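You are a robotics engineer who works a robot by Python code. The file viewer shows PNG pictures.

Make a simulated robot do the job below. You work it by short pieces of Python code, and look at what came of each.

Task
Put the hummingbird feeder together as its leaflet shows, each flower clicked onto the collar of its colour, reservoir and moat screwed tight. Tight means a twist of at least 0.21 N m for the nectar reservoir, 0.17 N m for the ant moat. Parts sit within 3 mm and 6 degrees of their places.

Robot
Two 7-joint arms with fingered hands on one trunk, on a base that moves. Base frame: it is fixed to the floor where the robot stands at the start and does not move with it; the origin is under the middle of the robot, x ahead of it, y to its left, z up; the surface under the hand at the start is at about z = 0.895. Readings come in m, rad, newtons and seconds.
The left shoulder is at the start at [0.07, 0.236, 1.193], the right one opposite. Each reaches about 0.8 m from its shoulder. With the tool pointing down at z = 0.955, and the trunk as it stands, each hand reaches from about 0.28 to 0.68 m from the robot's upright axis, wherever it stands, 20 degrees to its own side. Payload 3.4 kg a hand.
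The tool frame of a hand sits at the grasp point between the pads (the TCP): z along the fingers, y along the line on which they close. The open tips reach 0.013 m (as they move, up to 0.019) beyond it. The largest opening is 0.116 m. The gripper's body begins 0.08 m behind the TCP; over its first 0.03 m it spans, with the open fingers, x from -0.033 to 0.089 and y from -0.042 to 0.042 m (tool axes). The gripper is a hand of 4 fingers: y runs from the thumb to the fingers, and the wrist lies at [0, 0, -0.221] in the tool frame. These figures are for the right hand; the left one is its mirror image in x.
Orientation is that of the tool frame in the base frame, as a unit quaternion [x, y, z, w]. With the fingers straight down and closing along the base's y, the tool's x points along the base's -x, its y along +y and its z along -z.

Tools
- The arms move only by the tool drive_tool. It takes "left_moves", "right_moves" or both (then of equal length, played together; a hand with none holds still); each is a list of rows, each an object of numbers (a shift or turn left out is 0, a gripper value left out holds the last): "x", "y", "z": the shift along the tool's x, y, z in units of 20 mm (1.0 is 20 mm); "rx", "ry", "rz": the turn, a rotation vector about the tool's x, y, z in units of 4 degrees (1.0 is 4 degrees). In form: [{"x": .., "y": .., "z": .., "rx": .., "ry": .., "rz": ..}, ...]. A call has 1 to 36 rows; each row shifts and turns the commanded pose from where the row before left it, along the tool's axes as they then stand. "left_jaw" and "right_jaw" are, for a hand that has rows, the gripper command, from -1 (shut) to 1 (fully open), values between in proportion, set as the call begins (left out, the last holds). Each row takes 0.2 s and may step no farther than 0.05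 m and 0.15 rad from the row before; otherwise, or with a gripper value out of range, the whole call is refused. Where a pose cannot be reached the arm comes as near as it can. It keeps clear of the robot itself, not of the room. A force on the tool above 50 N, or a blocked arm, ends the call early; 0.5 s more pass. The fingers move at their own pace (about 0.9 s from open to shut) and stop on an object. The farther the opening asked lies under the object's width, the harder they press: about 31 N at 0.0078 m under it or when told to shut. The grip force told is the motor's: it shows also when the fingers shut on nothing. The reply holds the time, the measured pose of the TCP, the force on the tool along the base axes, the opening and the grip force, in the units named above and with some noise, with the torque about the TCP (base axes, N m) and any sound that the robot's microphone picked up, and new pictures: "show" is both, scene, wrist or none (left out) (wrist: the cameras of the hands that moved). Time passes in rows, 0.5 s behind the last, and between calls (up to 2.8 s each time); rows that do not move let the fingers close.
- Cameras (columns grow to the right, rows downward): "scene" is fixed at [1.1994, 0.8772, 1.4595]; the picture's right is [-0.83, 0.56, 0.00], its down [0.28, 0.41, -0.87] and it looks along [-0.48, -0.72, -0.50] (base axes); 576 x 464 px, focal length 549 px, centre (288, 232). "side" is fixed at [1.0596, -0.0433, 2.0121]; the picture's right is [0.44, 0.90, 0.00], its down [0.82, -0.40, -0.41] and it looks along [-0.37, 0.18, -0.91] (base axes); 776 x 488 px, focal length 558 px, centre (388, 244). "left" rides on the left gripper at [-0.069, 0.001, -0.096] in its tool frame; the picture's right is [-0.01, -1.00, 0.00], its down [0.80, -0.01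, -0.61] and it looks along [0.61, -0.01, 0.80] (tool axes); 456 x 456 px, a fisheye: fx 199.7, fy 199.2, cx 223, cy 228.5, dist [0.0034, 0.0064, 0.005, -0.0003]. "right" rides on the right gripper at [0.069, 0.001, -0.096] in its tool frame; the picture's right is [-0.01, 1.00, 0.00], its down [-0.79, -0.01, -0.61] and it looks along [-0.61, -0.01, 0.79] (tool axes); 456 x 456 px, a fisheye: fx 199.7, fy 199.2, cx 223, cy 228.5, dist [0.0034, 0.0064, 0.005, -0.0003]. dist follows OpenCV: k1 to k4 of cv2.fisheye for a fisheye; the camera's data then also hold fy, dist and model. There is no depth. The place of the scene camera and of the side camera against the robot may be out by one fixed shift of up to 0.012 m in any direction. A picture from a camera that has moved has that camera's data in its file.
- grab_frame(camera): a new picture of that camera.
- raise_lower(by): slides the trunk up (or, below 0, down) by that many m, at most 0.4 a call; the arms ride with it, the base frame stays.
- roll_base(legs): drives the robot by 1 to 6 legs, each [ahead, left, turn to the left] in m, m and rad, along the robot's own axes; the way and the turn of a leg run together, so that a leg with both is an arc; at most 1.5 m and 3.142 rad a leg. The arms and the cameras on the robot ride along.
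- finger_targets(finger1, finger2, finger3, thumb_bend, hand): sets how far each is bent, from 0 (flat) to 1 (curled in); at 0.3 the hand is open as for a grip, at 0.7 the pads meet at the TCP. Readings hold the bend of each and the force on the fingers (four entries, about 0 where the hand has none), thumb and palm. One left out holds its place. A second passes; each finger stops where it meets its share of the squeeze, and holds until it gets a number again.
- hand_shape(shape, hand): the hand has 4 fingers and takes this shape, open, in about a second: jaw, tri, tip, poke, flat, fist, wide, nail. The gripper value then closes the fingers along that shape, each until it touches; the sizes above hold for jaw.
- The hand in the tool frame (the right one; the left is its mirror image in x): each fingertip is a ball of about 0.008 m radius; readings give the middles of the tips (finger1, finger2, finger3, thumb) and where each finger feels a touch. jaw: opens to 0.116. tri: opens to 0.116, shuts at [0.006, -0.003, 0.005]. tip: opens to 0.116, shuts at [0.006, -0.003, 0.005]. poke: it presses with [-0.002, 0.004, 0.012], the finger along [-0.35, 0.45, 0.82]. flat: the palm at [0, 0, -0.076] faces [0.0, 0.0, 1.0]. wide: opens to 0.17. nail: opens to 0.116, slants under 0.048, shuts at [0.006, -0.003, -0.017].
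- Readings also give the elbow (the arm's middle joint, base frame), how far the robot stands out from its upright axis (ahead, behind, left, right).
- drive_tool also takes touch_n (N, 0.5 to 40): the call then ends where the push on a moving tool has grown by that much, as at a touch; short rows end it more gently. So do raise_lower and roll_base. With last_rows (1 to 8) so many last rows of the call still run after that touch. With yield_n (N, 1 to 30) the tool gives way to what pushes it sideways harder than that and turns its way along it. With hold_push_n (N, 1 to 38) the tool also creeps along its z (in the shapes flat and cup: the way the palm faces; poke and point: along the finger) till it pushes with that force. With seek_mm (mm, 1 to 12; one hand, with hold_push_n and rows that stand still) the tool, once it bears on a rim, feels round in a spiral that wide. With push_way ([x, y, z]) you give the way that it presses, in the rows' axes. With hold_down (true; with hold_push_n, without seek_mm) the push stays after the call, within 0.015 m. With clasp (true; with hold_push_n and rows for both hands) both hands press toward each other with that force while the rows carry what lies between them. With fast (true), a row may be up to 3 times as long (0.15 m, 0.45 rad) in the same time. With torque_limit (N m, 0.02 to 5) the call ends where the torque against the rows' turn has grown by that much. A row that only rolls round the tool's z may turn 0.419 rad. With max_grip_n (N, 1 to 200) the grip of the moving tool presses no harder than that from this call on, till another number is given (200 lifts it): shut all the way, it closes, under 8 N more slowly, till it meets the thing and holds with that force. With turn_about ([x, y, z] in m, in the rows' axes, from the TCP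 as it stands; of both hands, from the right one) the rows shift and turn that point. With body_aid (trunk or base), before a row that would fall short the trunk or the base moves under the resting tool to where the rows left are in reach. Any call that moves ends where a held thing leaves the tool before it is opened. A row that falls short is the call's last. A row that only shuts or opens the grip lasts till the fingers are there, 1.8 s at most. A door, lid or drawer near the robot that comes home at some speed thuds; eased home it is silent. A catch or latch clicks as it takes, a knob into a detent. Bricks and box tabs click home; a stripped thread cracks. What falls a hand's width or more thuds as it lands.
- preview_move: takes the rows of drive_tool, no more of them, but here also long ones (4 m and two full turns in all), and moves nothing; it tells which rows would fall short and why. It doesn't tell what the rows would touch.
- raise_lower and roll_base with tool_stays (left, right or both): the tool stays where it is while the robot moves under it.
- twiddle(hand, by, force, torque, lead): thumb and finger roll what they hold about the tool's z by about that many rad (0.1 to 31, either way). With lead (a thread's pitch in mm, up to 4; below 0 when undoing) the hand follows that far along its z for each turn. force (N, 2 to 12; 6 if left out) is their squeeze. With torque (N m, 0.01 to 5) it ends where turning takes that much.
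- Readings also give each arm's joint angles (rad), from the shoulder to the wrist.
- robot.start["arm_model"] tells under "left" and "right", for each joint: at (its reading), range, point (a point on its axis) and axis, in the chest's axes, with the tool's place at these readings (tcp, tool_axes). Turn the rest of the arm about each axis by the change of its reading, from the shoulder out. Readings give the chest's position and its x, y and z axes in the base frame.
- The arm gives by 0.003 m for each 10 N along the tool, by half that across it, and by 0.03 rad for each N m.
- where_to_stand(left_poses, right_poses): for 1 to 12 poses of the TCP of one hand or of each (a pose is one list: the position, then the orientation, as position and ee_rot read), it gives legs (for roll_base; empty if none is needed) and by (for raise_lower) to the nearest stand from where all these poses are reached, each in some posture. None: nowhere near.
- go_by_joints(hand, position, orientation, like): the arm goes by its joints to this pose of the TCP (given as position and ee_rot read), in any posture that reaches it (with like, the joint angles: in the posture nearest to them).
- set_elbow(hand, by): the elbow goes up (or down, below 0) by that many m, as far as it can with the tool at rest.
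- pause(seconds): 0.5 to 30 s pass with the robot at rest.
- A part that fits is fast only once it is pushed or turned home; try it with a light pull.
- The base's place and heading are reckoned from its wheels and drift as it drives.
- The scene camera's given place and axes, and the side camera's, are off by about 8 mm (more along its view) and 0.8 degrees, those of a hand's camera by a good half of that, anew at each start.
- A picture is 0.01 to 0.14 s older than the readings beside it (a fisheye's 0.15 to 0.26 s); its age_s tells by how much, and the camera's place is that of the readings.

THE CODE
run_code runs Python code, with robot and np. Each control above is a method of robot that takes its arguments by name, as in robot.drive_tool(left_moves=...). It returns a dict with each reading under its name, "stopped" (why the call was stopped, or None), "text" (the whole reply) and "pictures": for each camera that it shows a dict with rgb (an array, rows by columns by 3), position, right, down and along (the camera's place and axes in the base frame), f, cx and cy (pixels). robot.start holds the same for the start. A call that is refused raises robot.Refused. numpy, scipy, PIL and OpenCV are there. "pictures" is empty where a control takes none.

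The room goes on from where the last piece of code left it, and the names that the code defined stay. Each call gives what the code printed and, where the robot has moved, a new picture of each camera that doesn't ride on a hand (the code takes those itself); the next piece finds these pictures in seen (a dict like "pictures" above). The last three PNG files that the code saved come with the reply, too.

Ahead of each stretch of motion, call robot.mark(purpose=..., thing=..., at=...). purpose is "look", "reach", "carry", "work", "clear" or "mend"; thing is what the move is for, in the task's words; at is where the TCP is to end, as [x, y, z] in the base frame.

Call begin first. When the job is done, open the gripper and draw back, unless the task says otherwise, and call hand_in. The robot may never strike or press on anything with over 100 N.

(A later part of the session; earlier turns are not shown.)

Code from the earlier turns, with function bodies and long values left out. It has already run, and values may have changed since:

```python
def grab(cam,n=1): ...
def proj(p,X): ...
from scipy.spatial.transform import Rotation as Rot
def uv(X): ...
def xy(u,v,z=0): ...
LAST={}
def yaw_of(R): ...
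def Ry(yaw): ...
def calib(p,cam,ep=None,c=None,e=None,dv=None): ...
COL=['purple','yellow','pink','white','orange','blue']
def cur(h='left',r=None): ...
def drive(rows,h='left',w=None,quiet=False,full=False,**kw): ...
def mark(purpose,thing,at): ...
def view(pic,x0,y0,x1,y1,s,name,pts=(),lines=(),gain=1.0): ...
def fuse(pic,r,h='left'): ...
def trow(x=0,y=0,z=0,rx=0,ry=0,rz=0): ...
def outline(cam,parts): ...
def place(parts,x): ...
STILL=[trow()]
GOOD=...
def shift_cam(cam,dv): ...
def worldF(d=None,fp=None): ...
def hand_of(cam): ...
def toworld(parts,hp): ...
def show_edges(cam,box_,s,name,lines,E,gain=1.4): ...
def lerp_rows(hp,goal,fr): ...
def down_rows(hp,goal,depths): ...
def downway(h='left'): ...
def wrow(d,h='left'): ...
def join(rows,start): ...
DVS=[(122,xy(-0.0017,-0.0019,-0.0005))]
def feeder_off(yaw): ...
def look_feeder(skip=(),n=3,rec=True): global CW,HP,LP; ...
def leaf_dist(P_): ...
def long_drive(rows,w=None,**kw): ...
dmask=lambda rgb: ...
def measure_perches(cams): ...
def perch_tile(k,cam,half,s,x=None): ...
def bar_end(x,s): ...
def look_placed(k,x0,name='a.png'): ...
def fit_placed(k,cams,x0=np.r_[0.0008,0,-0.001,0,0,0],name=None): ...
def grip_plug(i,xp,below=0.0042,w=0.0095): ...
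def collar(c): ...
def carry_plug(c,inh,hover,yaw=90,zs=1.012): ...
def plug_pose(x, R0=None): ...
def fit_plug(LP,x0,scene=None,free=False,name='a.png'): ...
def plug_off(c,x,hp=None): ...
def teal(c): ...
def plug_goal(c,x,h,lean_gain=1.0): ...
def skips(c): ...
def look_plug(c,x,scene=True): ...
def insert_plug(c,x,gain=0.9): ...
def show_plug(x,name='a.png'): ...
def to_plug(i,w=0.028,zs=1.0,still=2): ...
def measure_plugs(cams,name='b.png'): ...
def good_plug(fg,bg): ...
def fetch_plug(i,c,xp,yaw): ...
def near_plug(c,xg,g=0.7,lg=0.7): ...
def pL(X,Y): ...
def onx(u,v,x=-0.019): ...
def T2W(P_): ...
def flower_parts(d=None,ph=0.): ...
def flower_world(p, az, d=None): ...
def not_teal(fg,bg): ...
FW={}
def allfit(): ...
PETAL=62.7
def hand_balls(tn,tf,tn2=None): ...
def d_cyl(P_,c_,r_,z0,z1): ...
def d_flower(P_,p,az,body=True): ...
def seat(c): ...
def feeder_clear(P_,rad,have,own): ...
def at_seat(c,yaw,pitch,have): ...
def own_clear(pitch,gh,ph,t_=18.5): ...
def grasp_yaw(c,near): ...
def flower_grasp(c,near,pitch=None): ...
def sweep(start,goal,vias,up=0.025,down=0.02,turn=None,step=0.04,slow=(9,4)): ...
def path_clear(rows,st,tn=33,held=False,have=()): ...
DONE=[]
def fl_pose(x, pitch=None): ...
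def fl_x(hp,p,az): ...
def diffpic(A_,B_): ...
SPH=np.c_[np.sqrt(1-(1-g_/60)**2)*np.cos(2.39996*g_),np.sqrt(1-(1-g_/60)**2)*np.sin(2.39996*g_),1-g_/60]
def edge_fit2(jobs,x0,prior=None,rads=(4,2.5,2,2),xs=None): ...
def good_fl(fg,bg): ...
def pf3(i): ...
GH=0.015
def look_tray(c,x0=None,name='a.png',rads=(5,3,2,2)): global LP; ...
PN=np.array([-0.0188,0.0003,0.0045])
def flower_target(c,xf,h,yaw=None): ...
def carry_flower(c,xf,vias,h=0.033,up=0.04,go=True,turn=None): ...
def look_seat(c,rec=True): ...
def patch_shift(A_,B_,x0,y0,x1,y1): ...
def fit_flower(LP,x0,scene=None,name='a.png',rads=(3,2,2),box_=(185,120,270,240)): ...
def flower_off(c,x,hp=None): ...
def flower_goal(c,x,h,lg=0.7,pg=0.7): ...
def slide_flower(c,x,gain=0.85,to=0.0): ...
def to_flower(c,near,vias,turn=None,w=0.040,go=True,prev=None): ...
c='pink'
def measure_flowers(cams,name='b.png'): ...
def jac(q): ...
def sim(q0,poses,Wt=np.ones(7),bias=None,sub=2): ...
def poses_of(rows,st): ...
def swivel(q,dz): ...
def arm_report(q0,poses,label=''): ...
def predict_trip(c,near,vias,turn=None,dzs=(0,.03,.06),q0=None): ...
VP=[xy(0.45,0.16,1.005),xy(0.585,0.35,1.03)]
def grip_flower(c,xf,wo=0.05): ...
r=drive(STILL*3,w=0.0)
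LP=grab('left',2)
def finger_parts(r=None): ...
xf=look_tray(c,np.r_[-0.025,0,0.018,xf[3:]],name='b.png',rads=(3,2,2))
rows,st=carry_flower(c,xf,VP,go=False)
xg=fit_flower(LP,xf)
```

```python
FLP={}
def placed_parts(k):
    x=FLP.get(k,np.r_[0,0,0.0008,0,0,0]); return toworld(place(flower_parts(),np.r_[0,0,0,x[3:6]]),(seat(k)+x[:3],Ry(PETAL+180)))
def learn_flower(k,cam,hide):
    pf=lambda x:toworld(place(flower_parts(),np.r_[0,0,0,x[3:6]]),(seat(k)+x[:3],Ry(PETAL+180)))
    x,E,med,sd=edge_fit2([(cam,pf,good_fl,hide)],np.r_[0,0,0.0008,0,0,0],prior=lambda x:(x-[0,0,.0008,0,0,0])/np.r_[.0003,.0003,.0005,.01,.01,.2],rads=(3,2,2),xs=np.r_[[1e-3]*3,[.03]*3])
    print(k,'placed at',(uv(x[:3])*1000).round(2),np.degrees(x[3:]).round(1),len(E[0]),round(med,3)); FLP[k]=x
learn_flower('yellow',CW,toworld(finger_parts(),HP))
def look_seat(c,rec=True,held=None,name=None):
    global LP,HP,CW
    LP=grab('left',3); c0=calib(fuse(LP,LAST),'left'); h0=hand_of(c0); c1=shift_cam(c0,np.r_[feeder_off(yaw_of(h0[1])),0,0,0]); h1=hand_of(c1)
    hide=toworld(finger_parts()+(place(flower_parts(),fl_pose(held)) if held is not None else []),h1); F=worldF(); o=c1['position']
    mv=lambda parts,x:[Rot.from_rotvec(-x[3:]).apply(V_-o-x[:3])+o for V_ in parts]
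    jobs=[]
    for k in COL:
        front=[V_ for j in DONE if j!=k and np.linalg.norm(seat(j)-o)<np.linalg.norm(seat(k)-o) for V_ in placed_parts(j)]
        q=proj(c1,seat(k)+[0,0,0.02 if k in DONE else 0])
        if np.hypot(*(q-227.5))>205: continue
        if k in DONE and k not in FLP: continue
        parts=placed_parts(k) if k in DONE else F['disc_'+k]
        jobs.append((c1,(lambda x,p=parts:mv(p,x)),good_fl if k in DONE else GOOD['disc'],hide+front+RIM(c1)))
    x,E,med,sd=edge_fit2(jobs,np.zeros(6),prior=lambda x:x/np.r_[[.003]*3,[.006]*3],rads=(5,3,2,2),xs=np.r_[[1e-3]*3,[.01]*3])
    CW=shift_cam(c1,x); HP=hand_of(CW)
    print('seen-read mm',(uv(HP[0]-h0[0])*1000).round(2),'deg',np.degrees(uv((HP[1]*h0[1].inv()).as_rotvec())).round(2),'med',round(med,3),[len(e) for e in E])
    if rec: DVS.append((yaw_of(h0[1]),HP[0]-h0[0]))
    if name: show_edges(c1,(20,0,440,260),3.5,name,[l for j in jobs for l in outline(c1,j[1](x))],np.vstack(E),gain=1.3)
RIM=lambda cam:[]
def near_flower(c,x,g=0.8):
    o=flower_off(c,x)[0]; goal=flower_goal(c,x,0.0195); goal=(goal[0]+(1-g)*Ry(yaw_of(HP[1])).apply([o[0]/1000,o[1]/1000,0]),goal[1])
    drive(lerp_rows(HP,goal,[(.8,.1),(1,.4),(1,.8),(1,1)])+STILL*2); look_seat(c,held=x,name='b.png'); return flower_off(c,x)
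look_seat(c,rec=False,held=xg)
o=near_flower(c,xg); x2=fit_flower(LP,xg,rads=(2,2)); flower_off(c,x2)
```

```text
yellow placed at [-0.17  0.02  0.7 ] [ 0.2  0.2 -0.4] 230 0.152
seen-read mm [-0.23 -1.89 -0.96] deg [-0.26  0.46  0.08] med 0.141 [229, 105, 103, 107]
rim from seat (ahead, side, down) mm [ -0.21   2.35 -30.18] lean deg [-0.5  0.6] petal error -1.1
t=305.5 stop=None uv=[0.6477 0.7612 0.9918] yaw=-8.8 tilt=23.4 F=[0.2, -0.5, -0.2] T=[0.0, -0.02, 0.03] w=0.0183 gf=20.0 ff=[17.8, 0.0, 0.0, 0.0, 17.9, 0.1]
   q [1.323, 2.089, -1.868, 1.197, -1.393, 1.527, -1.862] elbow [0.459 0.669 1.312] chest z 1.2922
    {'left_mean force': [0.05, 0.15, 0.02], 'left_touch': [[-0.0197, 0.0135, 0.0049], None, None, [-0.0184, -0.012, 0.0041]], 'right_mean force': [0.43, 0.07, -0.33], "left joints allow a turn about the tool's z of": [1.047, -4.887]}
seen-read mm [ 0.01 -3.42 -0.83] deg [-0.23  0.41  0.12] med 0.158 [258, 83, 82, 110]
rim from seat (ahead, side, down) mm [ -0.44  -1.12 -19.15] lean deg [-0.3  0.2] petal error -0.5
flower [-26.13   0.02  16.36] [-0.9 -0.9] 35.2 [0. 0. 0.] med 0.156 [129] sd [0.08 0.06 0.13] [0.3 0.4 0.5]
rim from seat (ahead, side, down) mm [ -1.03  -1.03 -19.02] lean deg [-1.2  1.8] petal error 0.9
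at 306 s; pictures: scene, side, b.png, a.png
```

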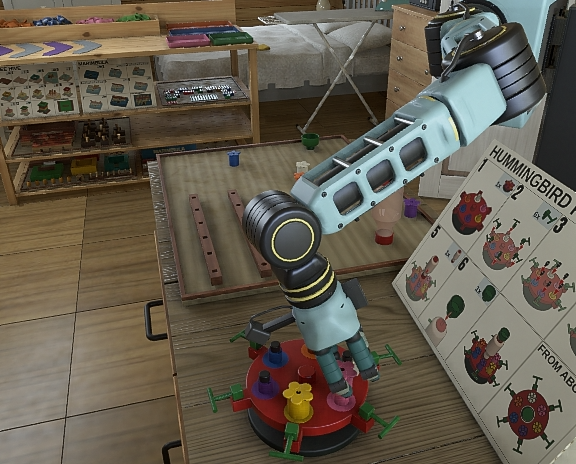

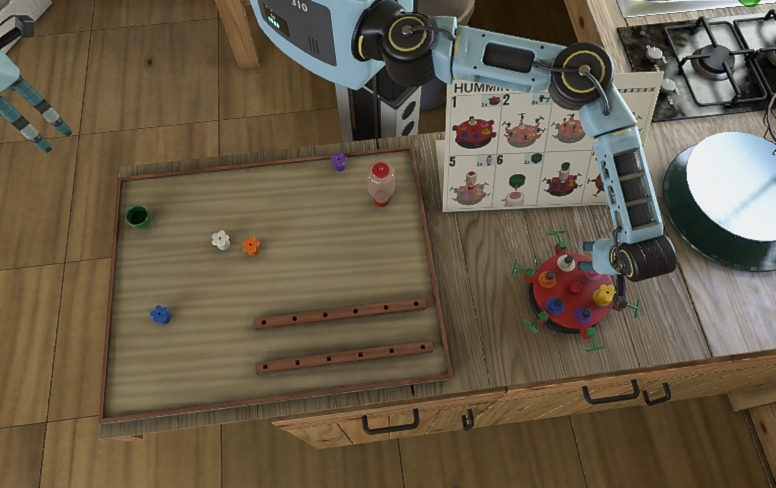

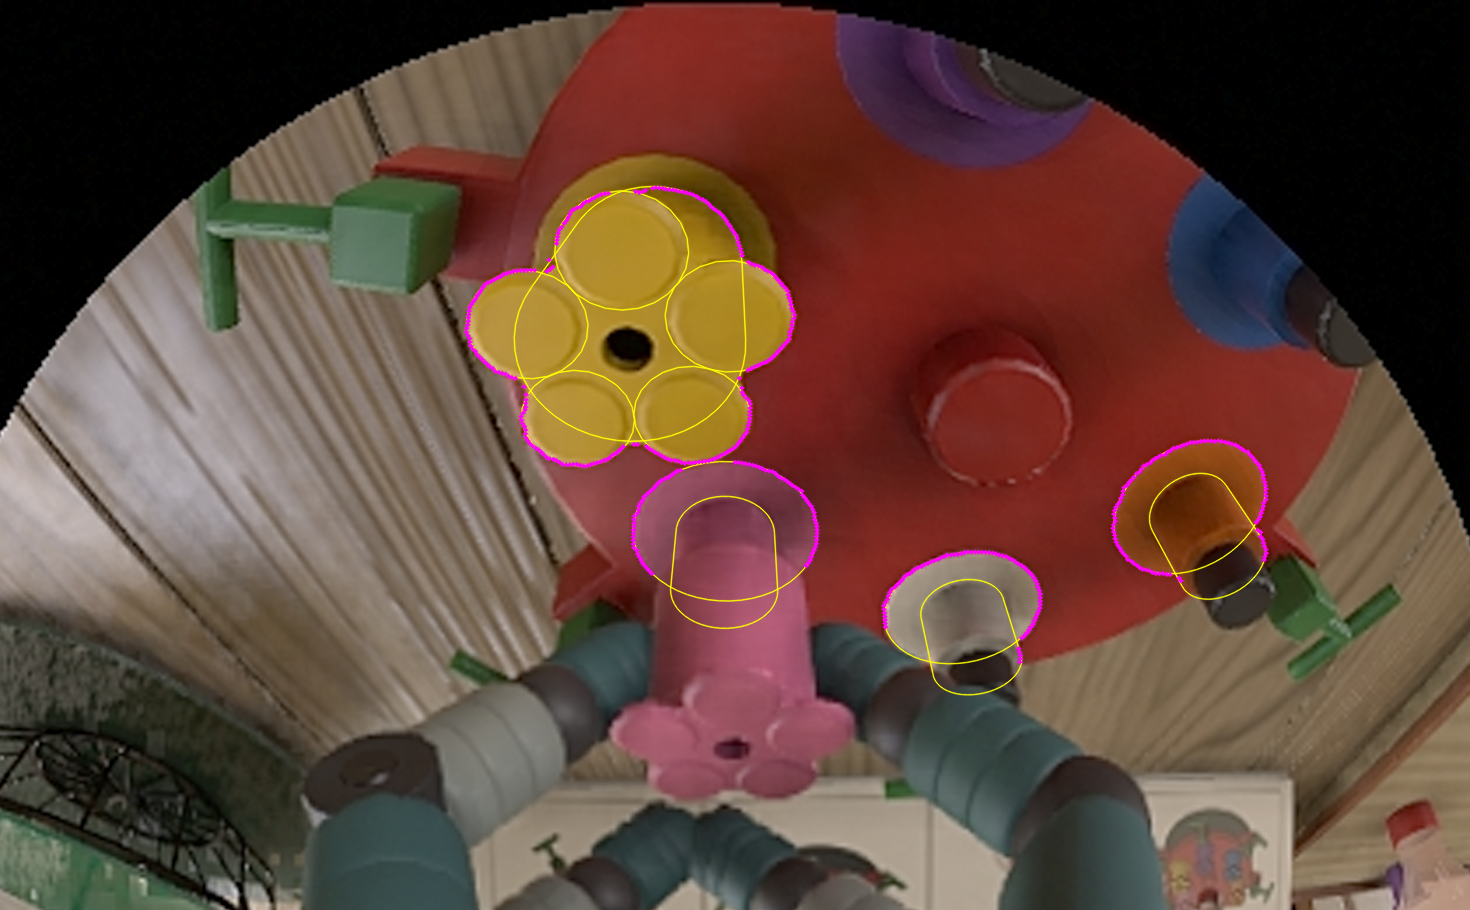

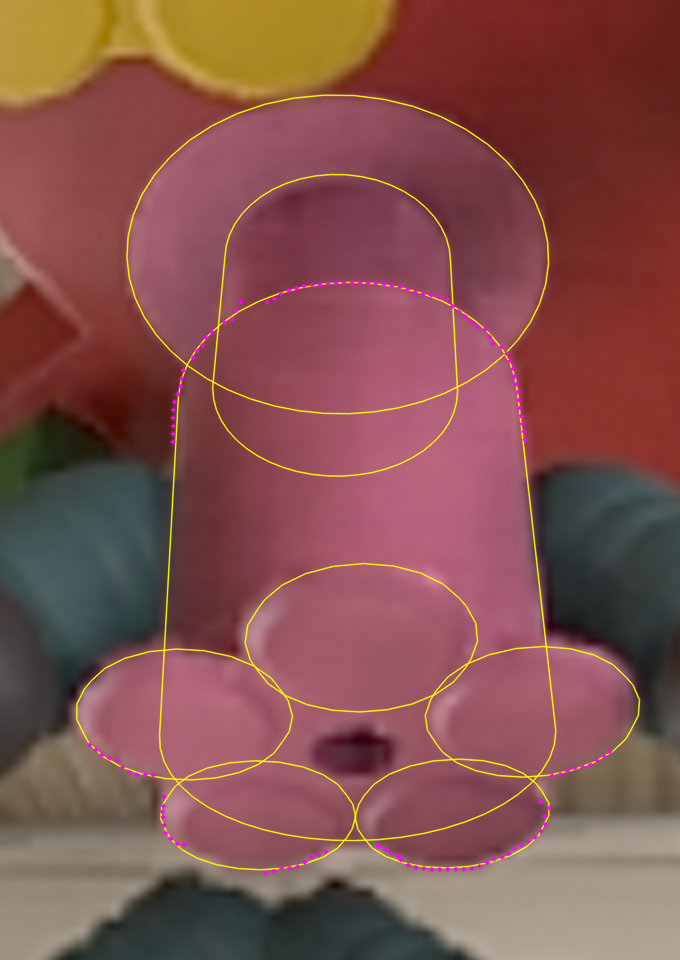

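```python
xg=np.r_[(xg[:3]*.3+x2[:3]*.7),x2[3:]]
def slide_flower(c,x,gain=0.85,lg=0.0):
    goal=flower_goal(c,x,0,lg,0); d=flower_goal(c,x,0,0,0)[0]-HP[0]; goal=(goal[0]-d*[1-gain,1-gain,0],goal[1]); h0=-d[2]*1000
    ds=[max(h0-0.6,17.6),17.0,15.8,14.2,12,9,6.3,4.3,3,2.2]
    mark('work',c+' flower',goal[0]); r=drive(down_rows(HP,goal,ds)+STILL,touch_n=4)
    look_seat(c,rec=False,held=x); return r,flower_off(c,x)
r,o=slide_flower(c,xg,lg=0.6); x2=fit_flower(LP,xg,rads=(2,2)); o2=flower_off(c,x2)
```

```text
t=308.4 stop=None uv=[0.6486 0.7611 0.9749] yaw=-9.3 tilt=23.8 F=[0.3, 1.3, 1.5] T=[-0.02, -0.07, 0.0] w=0.0183 gf=20.5 ff=[19.0, 0.1, 0.1, 0.0, 18.1, 0.0]
   q [1.346, 2.042, -1.944, 1.134, -1.354, 1.497, -1.894] elbow [0.469 0.665 1.303] chest z 1.2922
    {'left_touch': [[-0.0186, 0.013, 0.0041], None, None, [-0.0188, -0.012, 0.0037]], "left joints allow a turn about the tool's z of": [1.047, -4.887]}
seen-read mm [-0.16 -1.45 -1.46] deg [-0.2   0.45  0.2 ] med 0.168 [291, 38, 66, 110]
rim from seat (ahead, side, down) mm [-0.39 -0.32 -1.79] lean deg [-0.6  0.9] petal error 0.9
flower [-25.34  -0.33  16.36] [1.3 0.7] 35.3 [0. 0. 0.] med 0.135 [129] sd [0.08 0.05 0.16] [0.3 0.4 0.5]
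rim from seat (ahead, side, down) mm [ 0.16 -0.65 -2.08] lean deg [ 1.  -1.3] petal error 0.8
at 308 s; pictures: scene, side, a.png
```

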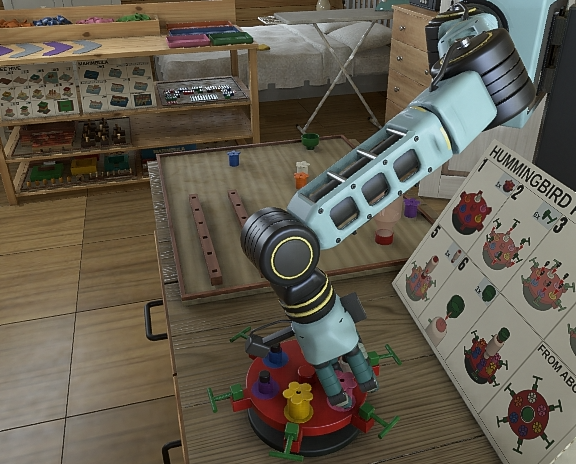

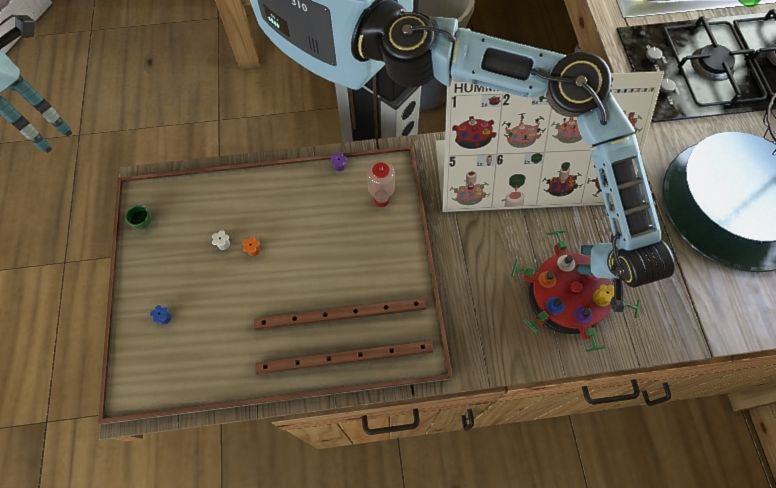

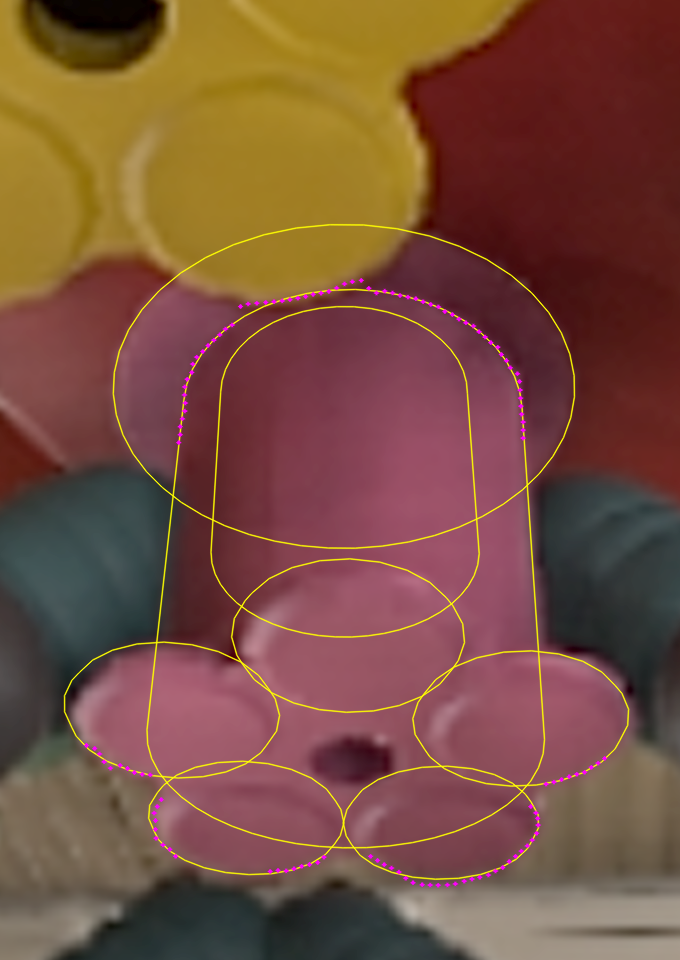

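```python
def press_and_pull(c,x):
    F=np.array(LAST['left_contact_force']); mark('work',c+' flower',cur()[0]-[0,0,0.0015])
    r=drive([wrow([F[0]*.15,F[1]*.15,-0.3])]+STILL*4,hold_push_n=12,push_way=downway())
    snap='snap' in str(r.get('heard','')); print('snap:',snap)
    if not snap: return False
    F=np.array(r['left_contact_force']); up=F[2]/2.3+0.7
    r=drive([wrow([F[0]*.12,F[1]*.12,up*.45]),wrow([F[0]*.05,F[1]*.05,up*.35]),wrow([0,0,up*.2])]+STILL*2)
    look_seat(c,rec=False,held=x); flower_off(c,x); return r['left_mean force'][2]
res=press_and_pull(c,xg); print(res)
```

```text
t=310.0 stop=None uv=[0.6477 0.7623 0.9726] yaw=-9.2 tilt=23.7 F=[0.2, 1.6, 9.1] T=[-0.02, -0.12, 0.04] w=0.0184 gf=20.1 ff=[21.2, 0.0, 0.0, 0.1, 20.0, 0.1]
   q [1.353, 2.032, -1.958, 1.119, -1.347, 1.489, -1.899] elbow [0.47  0.664 1.301] chest z 1.2924
    {'left_mean force': [0.4, 1.03, 8.82], 'left_touch': [[-0.0188, 0.0127, 0.0034], None, None, [-0.0176, -0.0126, 0.0038]], 'right_mean force': [0.25, -0.07, 0.05], "left joints allow a turn about the tool's z of": [1.047, -4.887], 'heard': 'snap'}
snap: True
t=311.2 stop=None uv=[0.6484 0.7619 0.9732] yaw=-9.2 tilt=24.0 F=[-0.8, 1.2, -2.7] T=[0.04, 0.0, 0.02] w=0.0184 gf=19.5 ff=[19.6, 0.0, 0.1, 0.1, 18.8, 0.1]
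   q [1.342, 2.039, -1.946, 1.131, -1.349, 1.496, -1.895] elbow [0.47  0.662 1.302] chest z 1.2925
    {'left_mean force': [-0.93, 0.9, -1.47], 'left_touch': [[-0.0187, 0.0129, 0.0041], None, None, [-0.0183, -0.011, 0.0042]], 'right_mean force': [0.19, -0.42, 0.18], "left joints allow a turn about the tool's z of": [1.047, -4.887]}
seen-read mm [ 0.56 -2.18 -0.99] deg [-0.23  0.39  0.17] med 0.179 [292, 49, 64, 111]
rim from seat (ahead, side, down) mm [-0.65  0.21 -0.81] lean deg [-0.6  0.8] petal error 0.9
-1.47
at 311 s; pictures: scene, side
```

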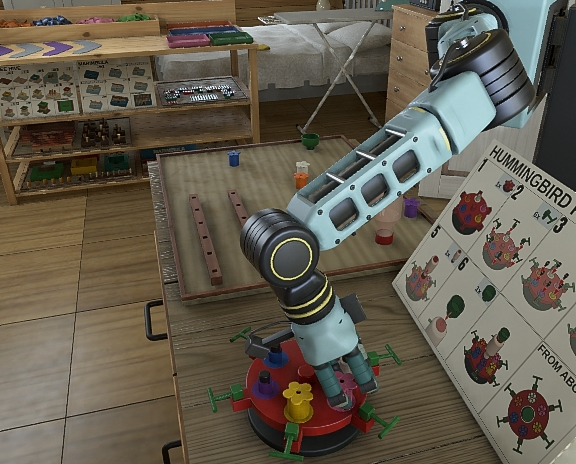

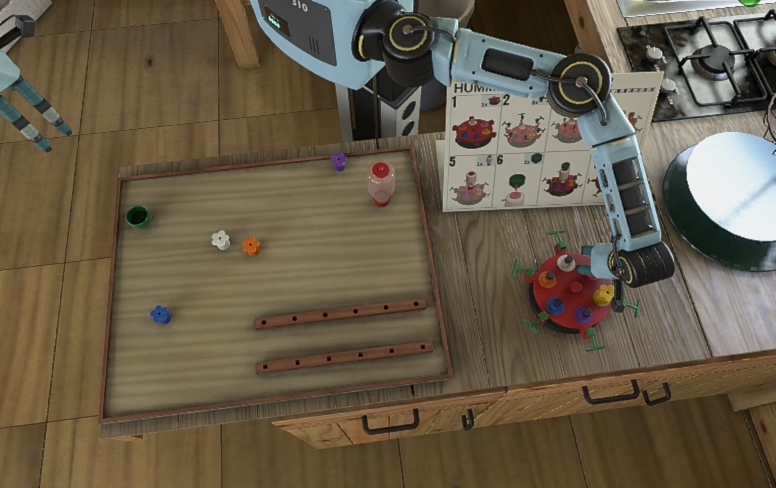

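```python
DONE.append('pink'); c='white'
rows,st=to_flower(c,65,[xy(0.64,0.64,1.03),xy(0.60,0.34,1.03)],go=False)
q1=arm_report(LAST['left_joint angles'],poses_of(rows,st),'to white')
VW=[xy(0.53,0.12,1.005),xy(0.59,0.35,1.03)]
qs=predict_trip(c,65,VW,q0=q1,dzs=(0,))
g=flower_grasp(c,65); B_=hand_balls(33,33); print([round(min((d_flower(g[0]+[0,0,dz]+g[1].apply(B_[:,:3]),FW[k][:3],np.degrees(FW[k][3]))-B_[:,3]).min() for dz in(0,.005,.01,.015,.02))*1000,1) for k in('white','orange')])
```

```text
33 rows; yaw 64.9
clearance (reservoir, tray flowers, feeder): [(380, 524, 5), (380, 524, 5), (380, 525, 3), (380, 526, 1), (380, 528, 5), (380, 529, 11), (365, 516, 14), (336, 491, 23), (305, 464, 37), (275, 433, 39), (246, 403, 50), (220, 375, 50), (194, 348, 62), (171, 325, 90), (153, 303, 122), (132, 285, 153), (112, 262, 186), (100, 232, 222), (92, 197, 253), (94, 163, 279), (107, 130, 307), (122, 101, 335), (143, 77, 365), (170, 60, 396), (186, 45, 428), (205, 40, 461), (222, 32, 486), (232, 27, 498), (229, 20, 497), (227, 16, 497), (225, 12, 496), (225, 12, 496), (225, 12, 496)]
to white leaflet 0.16 reservoir 0.211 end q [ 1.26  0.65 -1.59  1.78 -1.83  1.01  1.52] elbow [0.609 0.355 1.222] limit margin [1.62 0.37 0.61 0.3  1.03 0.39 1.11]
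white elbow+0 leaflet 0.153 reservoir 0.2 end q [ 1.4   2.18 -1.95  1.29 -1.13  1.49 -1.16] elbow [0.433 0.681 1.305] limit margin [1.57 0.25 0.61 0.23 0.99 0.42 1.48]
[np.float64(6.6), np.float64(43.7)]
at 311 s; pictures: scene, side
```

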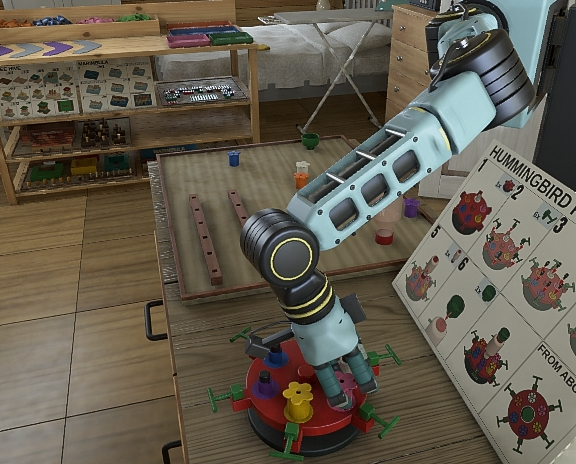

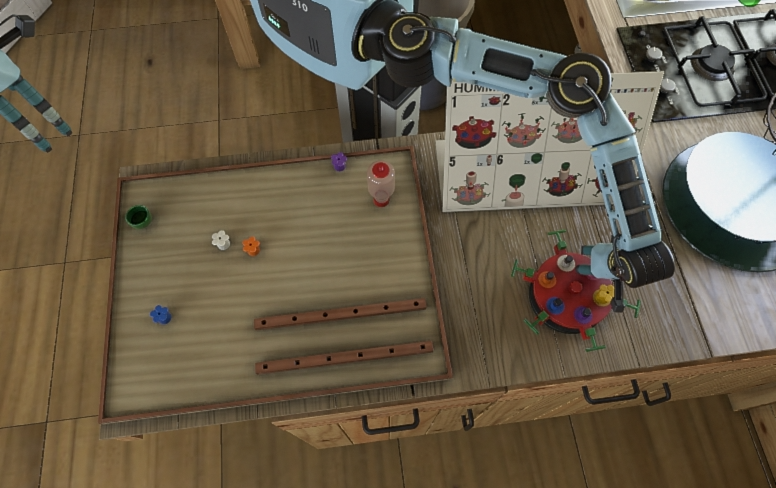

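```python
xf=to_flower(c,65,[xy(0.64,0.64,1.03),xy(0.60,0.34,1.03)],w=0.043)
measure_flowers([calib(grab('scene',6),'scene'),calib(grab('side',6),'side')])
```

```text
33 rows; yaw 64.9
clearance (reservoir, tray flowers, feeder): [(379, 523, 6), (379, 523, 6), (379, 524, 4), (379, 525, 2), (379, 527, 6), (379, 529, 12), (364, 516, 14), (335, 490, 23), (304, 463, 37), (274, 432, 39), (246, 402, 50), (219, 374, 50), (193, 348, 62), (171, 324, 88), (154, 303, 121), (132, 285, 153), (112, 261, 186), (100, 231, 221), (91, 197, 253), (93, 162, 279), (106, 130, 307), (121, 101, 335), (142, 77, 365), (169, 60, 396), (186, 46, 428), (205, 40, 461), (222, 32, 486), (232, 27, 498), (229, 21, 497), (227, 16, 497), (225, 13, 496), (225, 13, 496), (225, 13, 496)]
t=319.4 stop=None uv=[ 0.4818 -0.0126  0.9725] yaw=65.0 tilt=24.3 F=[0.2, 0.3, 0.7] T=[0.0, 0.03, -0.01] w=0.0434 gf=0.0 ff=[0.0, 0.0, 0.0, 0.0, 0.0, 0.0]
   q [1.264, 0.677, -1.571, 1.817, -1.833, 1.019, 1.527] elbow [0.611 0.36  1.224] chest z 1.2928
    {'left_mean force': [-0.16, -0.23, -0.04], 'right_mean force': [0.05, -0.06, -0.05], "left joints allow a turn about the tool's z of": [4.538, -1.571]}
expected [-40.1  -0.   53.3] 9.1 seen [-40.14   1.79  53.78] [-0.1 -0.2] 9.6 med 0.157 164
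yellow off mm [ 0.28 -0.    1.52] deg [-0.6 -0.4 -0.5] [92, 49]
pink off mm [0.18 0.17 1.3 ] deg [-0.3 -0.4  0.3] [90, 39]
at 319 s; pictures: scene, side, a.png, b.png
```

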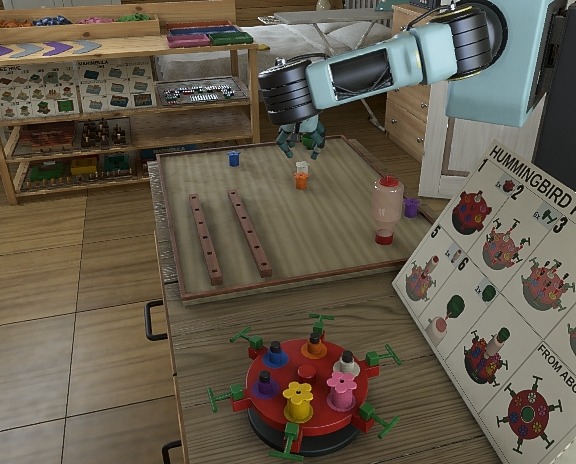

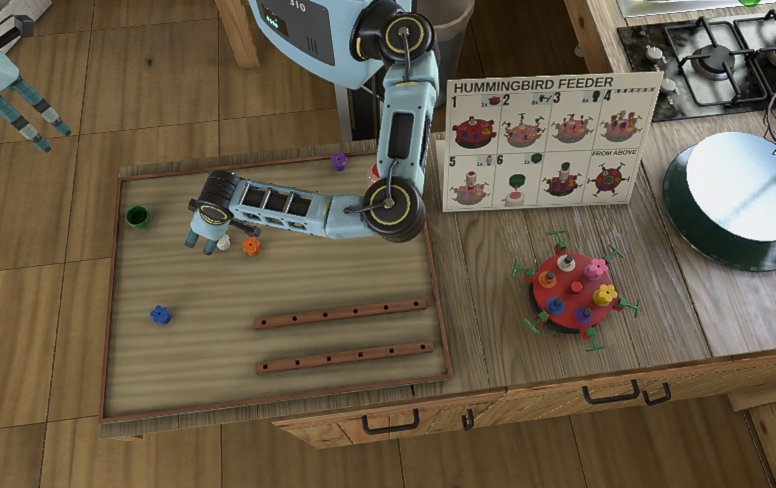

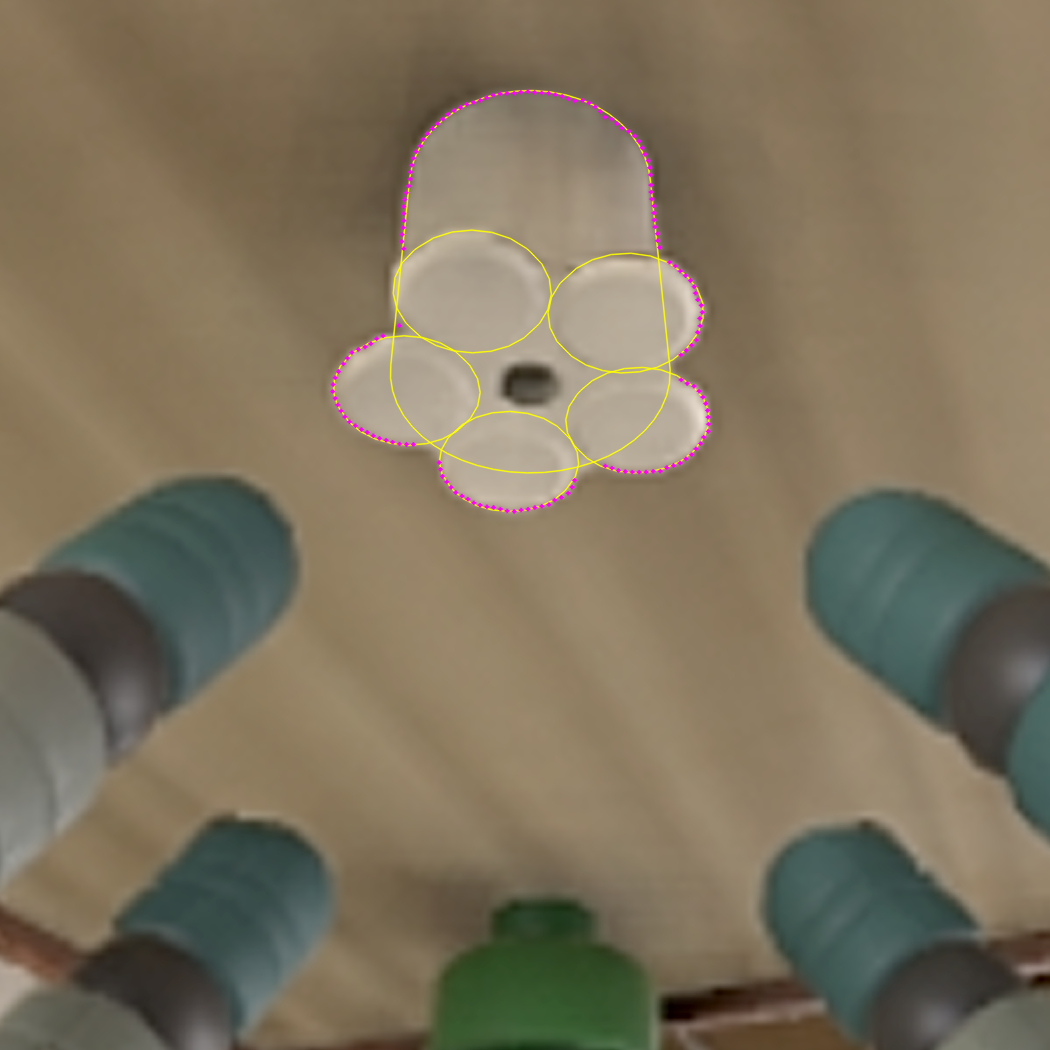

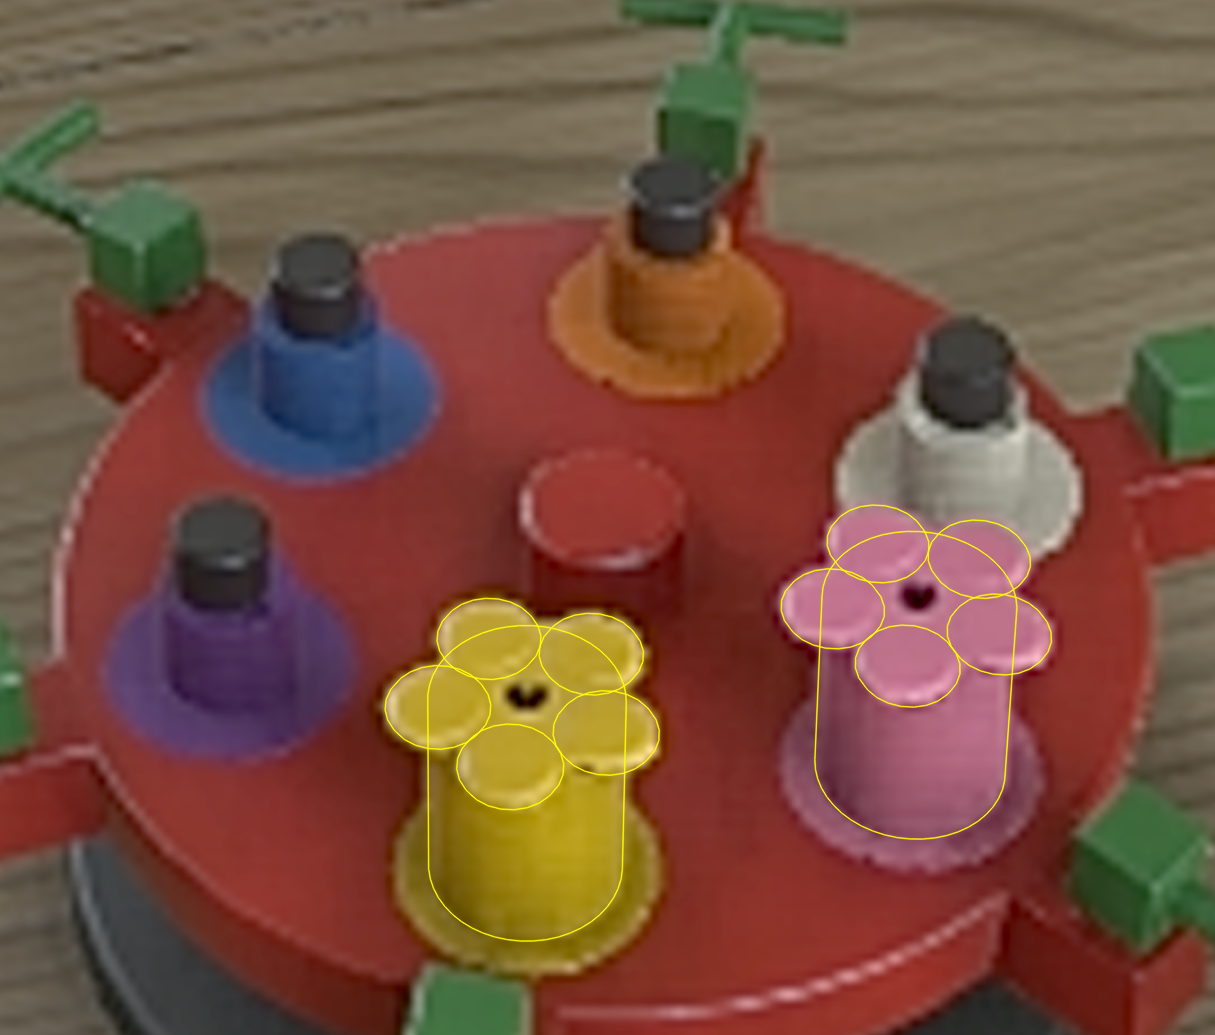

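```python
def grip_flower(c,xf,wo=0.05):
    ax=Rot.from_rotvec(fl_pose(xf)[3:]).apply([0,0,1]); d=(xf[:3]-ax*GH-PN)*1000; v=ax*(d@ax); lat=d-v
    drive([trow(*(v*.1+lat*.7)),trow(*(v*.25+lat*.3)),trow(*(v*.34)),trow(*(v*.22)),trow(*(v*.09))]+STILL*2,w=wo)
    x0=np.r_[xf[:3]-d/1000,xf[3:]]; x=look_tray(c,x0,name=None,rads=(4,2.5,2))
    e=(x[:3]-ax*GH-PN)*1000; print('off',e.round(2)); assert np.linalg.norm(e)<5
    if np.linalg.norm(e)>1.6: drive([trow(*(e*.8))],w=0.034); x[:3]-=e*.8/1000
    r=drive(STILL*3,w=0.0,max_grip_n=20)
    if min(r['left_finger forces'][0],r['left_finger forces'][4])<12: r=drive(STILL*3,w=0.0)
    print(r['left_fingertips'],r['left_bend'])
    assert 12<r['left_finger forces'][0]<35 and 12<r['left_finger forces'][4]<35
    return look_tray(c,x,name='b.png',rads=(3,2,2))
def fetch_flower(c,xf,vias,turn=None):
    xf=grip_flower(c,xf)
    rows,st=carry_flower(c,xf,vias,go=False,turn=turn); 
    o=sim(LAST['left_joint angles'],poses_of(rows,st)); arm_report(LAST['left_joint angles'],poses_of(rows,st))
    assert min(leaf_dist(e) for _,e in o)>0.115
    mark('carry',c+' flower',join(rows,st)[0]); long_drive(rows)
    look_seat(c,held=xf,name='c.png')
    for k in DONE:
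        if k not in FLP and np.hypot(*(proj(CW,seat(k)+[0,0,.02])-227.5))<195: learn_flower(k,CW,toworld(finger_parts()+place(flower_parts(),fl_pose(xf)),HP))
    xg=fit_flower(LP,xf); flower_off(c,xg); return xg
xg=fetch_flower(c,xf,VW)
```

```text
t=320.9 stop=None uv=[ 0.4803 -0.0126  0.9341] yaw=65.0 tilt=24.3 F=[-0.3, 0.3, 0.0] T=[-0.01, -0.01, 0.0] w=0.0501 gf=0.1 ff=[0.0, 0.1, 0.0, 0.0, 0.0, 0.0]
   q [1.196, 0.646, -1.602, 1.751, -1.888, 0.953, 1.51] elbow [0.605 0.353 1.207] chest z 1.2928
    {'left_mean force': [0.39, 0.27, -0.03], 'right_mean force': [0.13, -0.01, 0.0], "left joints allow a turn about the tool's z of": [4.538, -1.571]}
expected [-24.9  -1.5  18.1] 9.0 seen [-25.6    0.9   18.74] [ 0.2 -0.5] 8.8 med 0.18 210
off [-0.64  0.56  0.56]
t=323.4 stop=None uv=[ 0.4805 -0.0126  0.9342] yaw=65.0 tilt=24.3 F=[-0.7, 0.3, 1.7] T=[0.0, 0.02, 0.02] w=0.0138 gf=13.0 ff=[2.3, 0.0, 0.1, 0.1, 2.4, 0.0]
   q [1.196, 0.646, -1.602, 1.751, -1.89, 0.953, 1.51] elbow [0.604 0.356 1.206] chest z 1.2928
    {'left_mean force': [-0.04, -0.03, -0.16], 'left_touch': [[-0.0182, 0.012, 0.0055], None, None, [-0.0187, -0.0128, 0.0042]], 'right_mean force': [0.02, 0.05, 0.02], "left joints allow a turn about the tool's z of": [4.538, -1.571]}
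t=324.1 stop=None uv=[ 0.4804 -0.0125  0.9342] yaw=65.0 tilt=24.3 F=[-0.4, 0.5, 0.5] T=[0.0, -0.03, -0.01] w=0.0163 gf=19.9 ff=[18.0, 0.0, 0.0, 0.0, 18.1, 0.0]
   q [1.196, 0.646, -1.602, 1.751, -1.89, 0.953, 1.51] elbow [0.604 0.356 1.206] chest z 1.2928
    {'left_mean force': [-0.15, -0.1, 0.13], 'left_touch': [[-0.018, 0.0118, 0.004], None, None, [-0.019, -0.0125, 0.0033]], 'right_mean force': [0.14, 0.14, 0.13], "left joints allow a turn about the tool's z of": [4.538, -1.571]}
[[-0.0184, 0.0169, 0.0048], [0.0188, 0.0048, 0.0041], [0.0191, -0.0053, 0.004], [-0.0194, -0.017, 0.0029]] [0.64, 0.72, 0.72, 0.61]
expected [-24.8  -1.5  18.2] 9.0 seen [-25.65  -0.82  17.15] [ 0.3 -1.4] 5.4 med 0.108 122
28 rows, yaw 32.236803562967836
clearance (reservoir, tray flowers, feeder): [(213, 31, 490), (215, 31, 492), (220, 33, 494), (226, 36, 496), (218, 22, 480), (197, 14, 448), (177, 23, 414), (160, 49, 379), (141, 80, 345), (118, 110, 311), (103, 143, 279), (90, 179, 247), (85, 215, 217), (92, 238, 188), (106, 257, 160), (124, 279, 136), (147, 304, 114), (176, 332, 78), (203, 358, 48), (233, 386, 31), (265, 417, 31), (299, 448, 26), (326, 473, 31), (340, 486, 28), (340, 485, 23), (340, 484, 20), (340, 484, 20), (340, 484, 20)]
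 leaflet 0.158 reservoir 0.199 end q [ 1.32  2.18 -1.84  1.3  -1.12  1.58 -1.2 ] elbow [0.433 0.68  1.319] limit margin [1.65 0.27 0.72 0.24 0.99 0.4  1.49]
t=331.2 stop=None uv=[0.6257 0.701  1.0039] yaw=32.1 tilt=25.4 F=[1.2, 0.2, 0.0] T=[-0.01, 0.01, -0.01] w=0.0163 gf=20.2 ff=[18.2, 0.0, 0.0, 0.0, 18.3, 0.1]
   q [1.354, 2.204, -1.847, 1.307, -1.145, 1.587, -1.196] elbow [0.429 0.677 1.317] chest z 1.294
    {'left_mean force': [-0.02, 0.04, -0.1], 'left_touch': [[-0.018, 0.012, 0.0043], None, None, [-0.0193, -0.0128, 0.0025]], 'right_mean force': [-0.07, 0.06, 0.01], "left joints allow a turn about the tool's z of": [1.745, -5.061]}
seen-read mm [-0.04 -2.52 -1.68] deg [-0.25 -0.04  0.2 ] med 0.081 [108, 103, 131]
pink placed at [ 0.06 -0.    0.87] [-0.3  0.6  0.1] 224 0.194
flower [-26.3   -1.32  16.84] [ 0.3 -1.8] 0.8 [0. 0. 0.] med 0.148 [118] sd [0.1  0.07 0.16] [0.4 0.5 1.2]
rim from seat (ahead, side, down) mm [ -0.4   -2.51 -30.36] lean deg [-0.3 -0.4] petal error 4.8
at 331 s; pictures: scene, side, b.png, c.png, a.png
```

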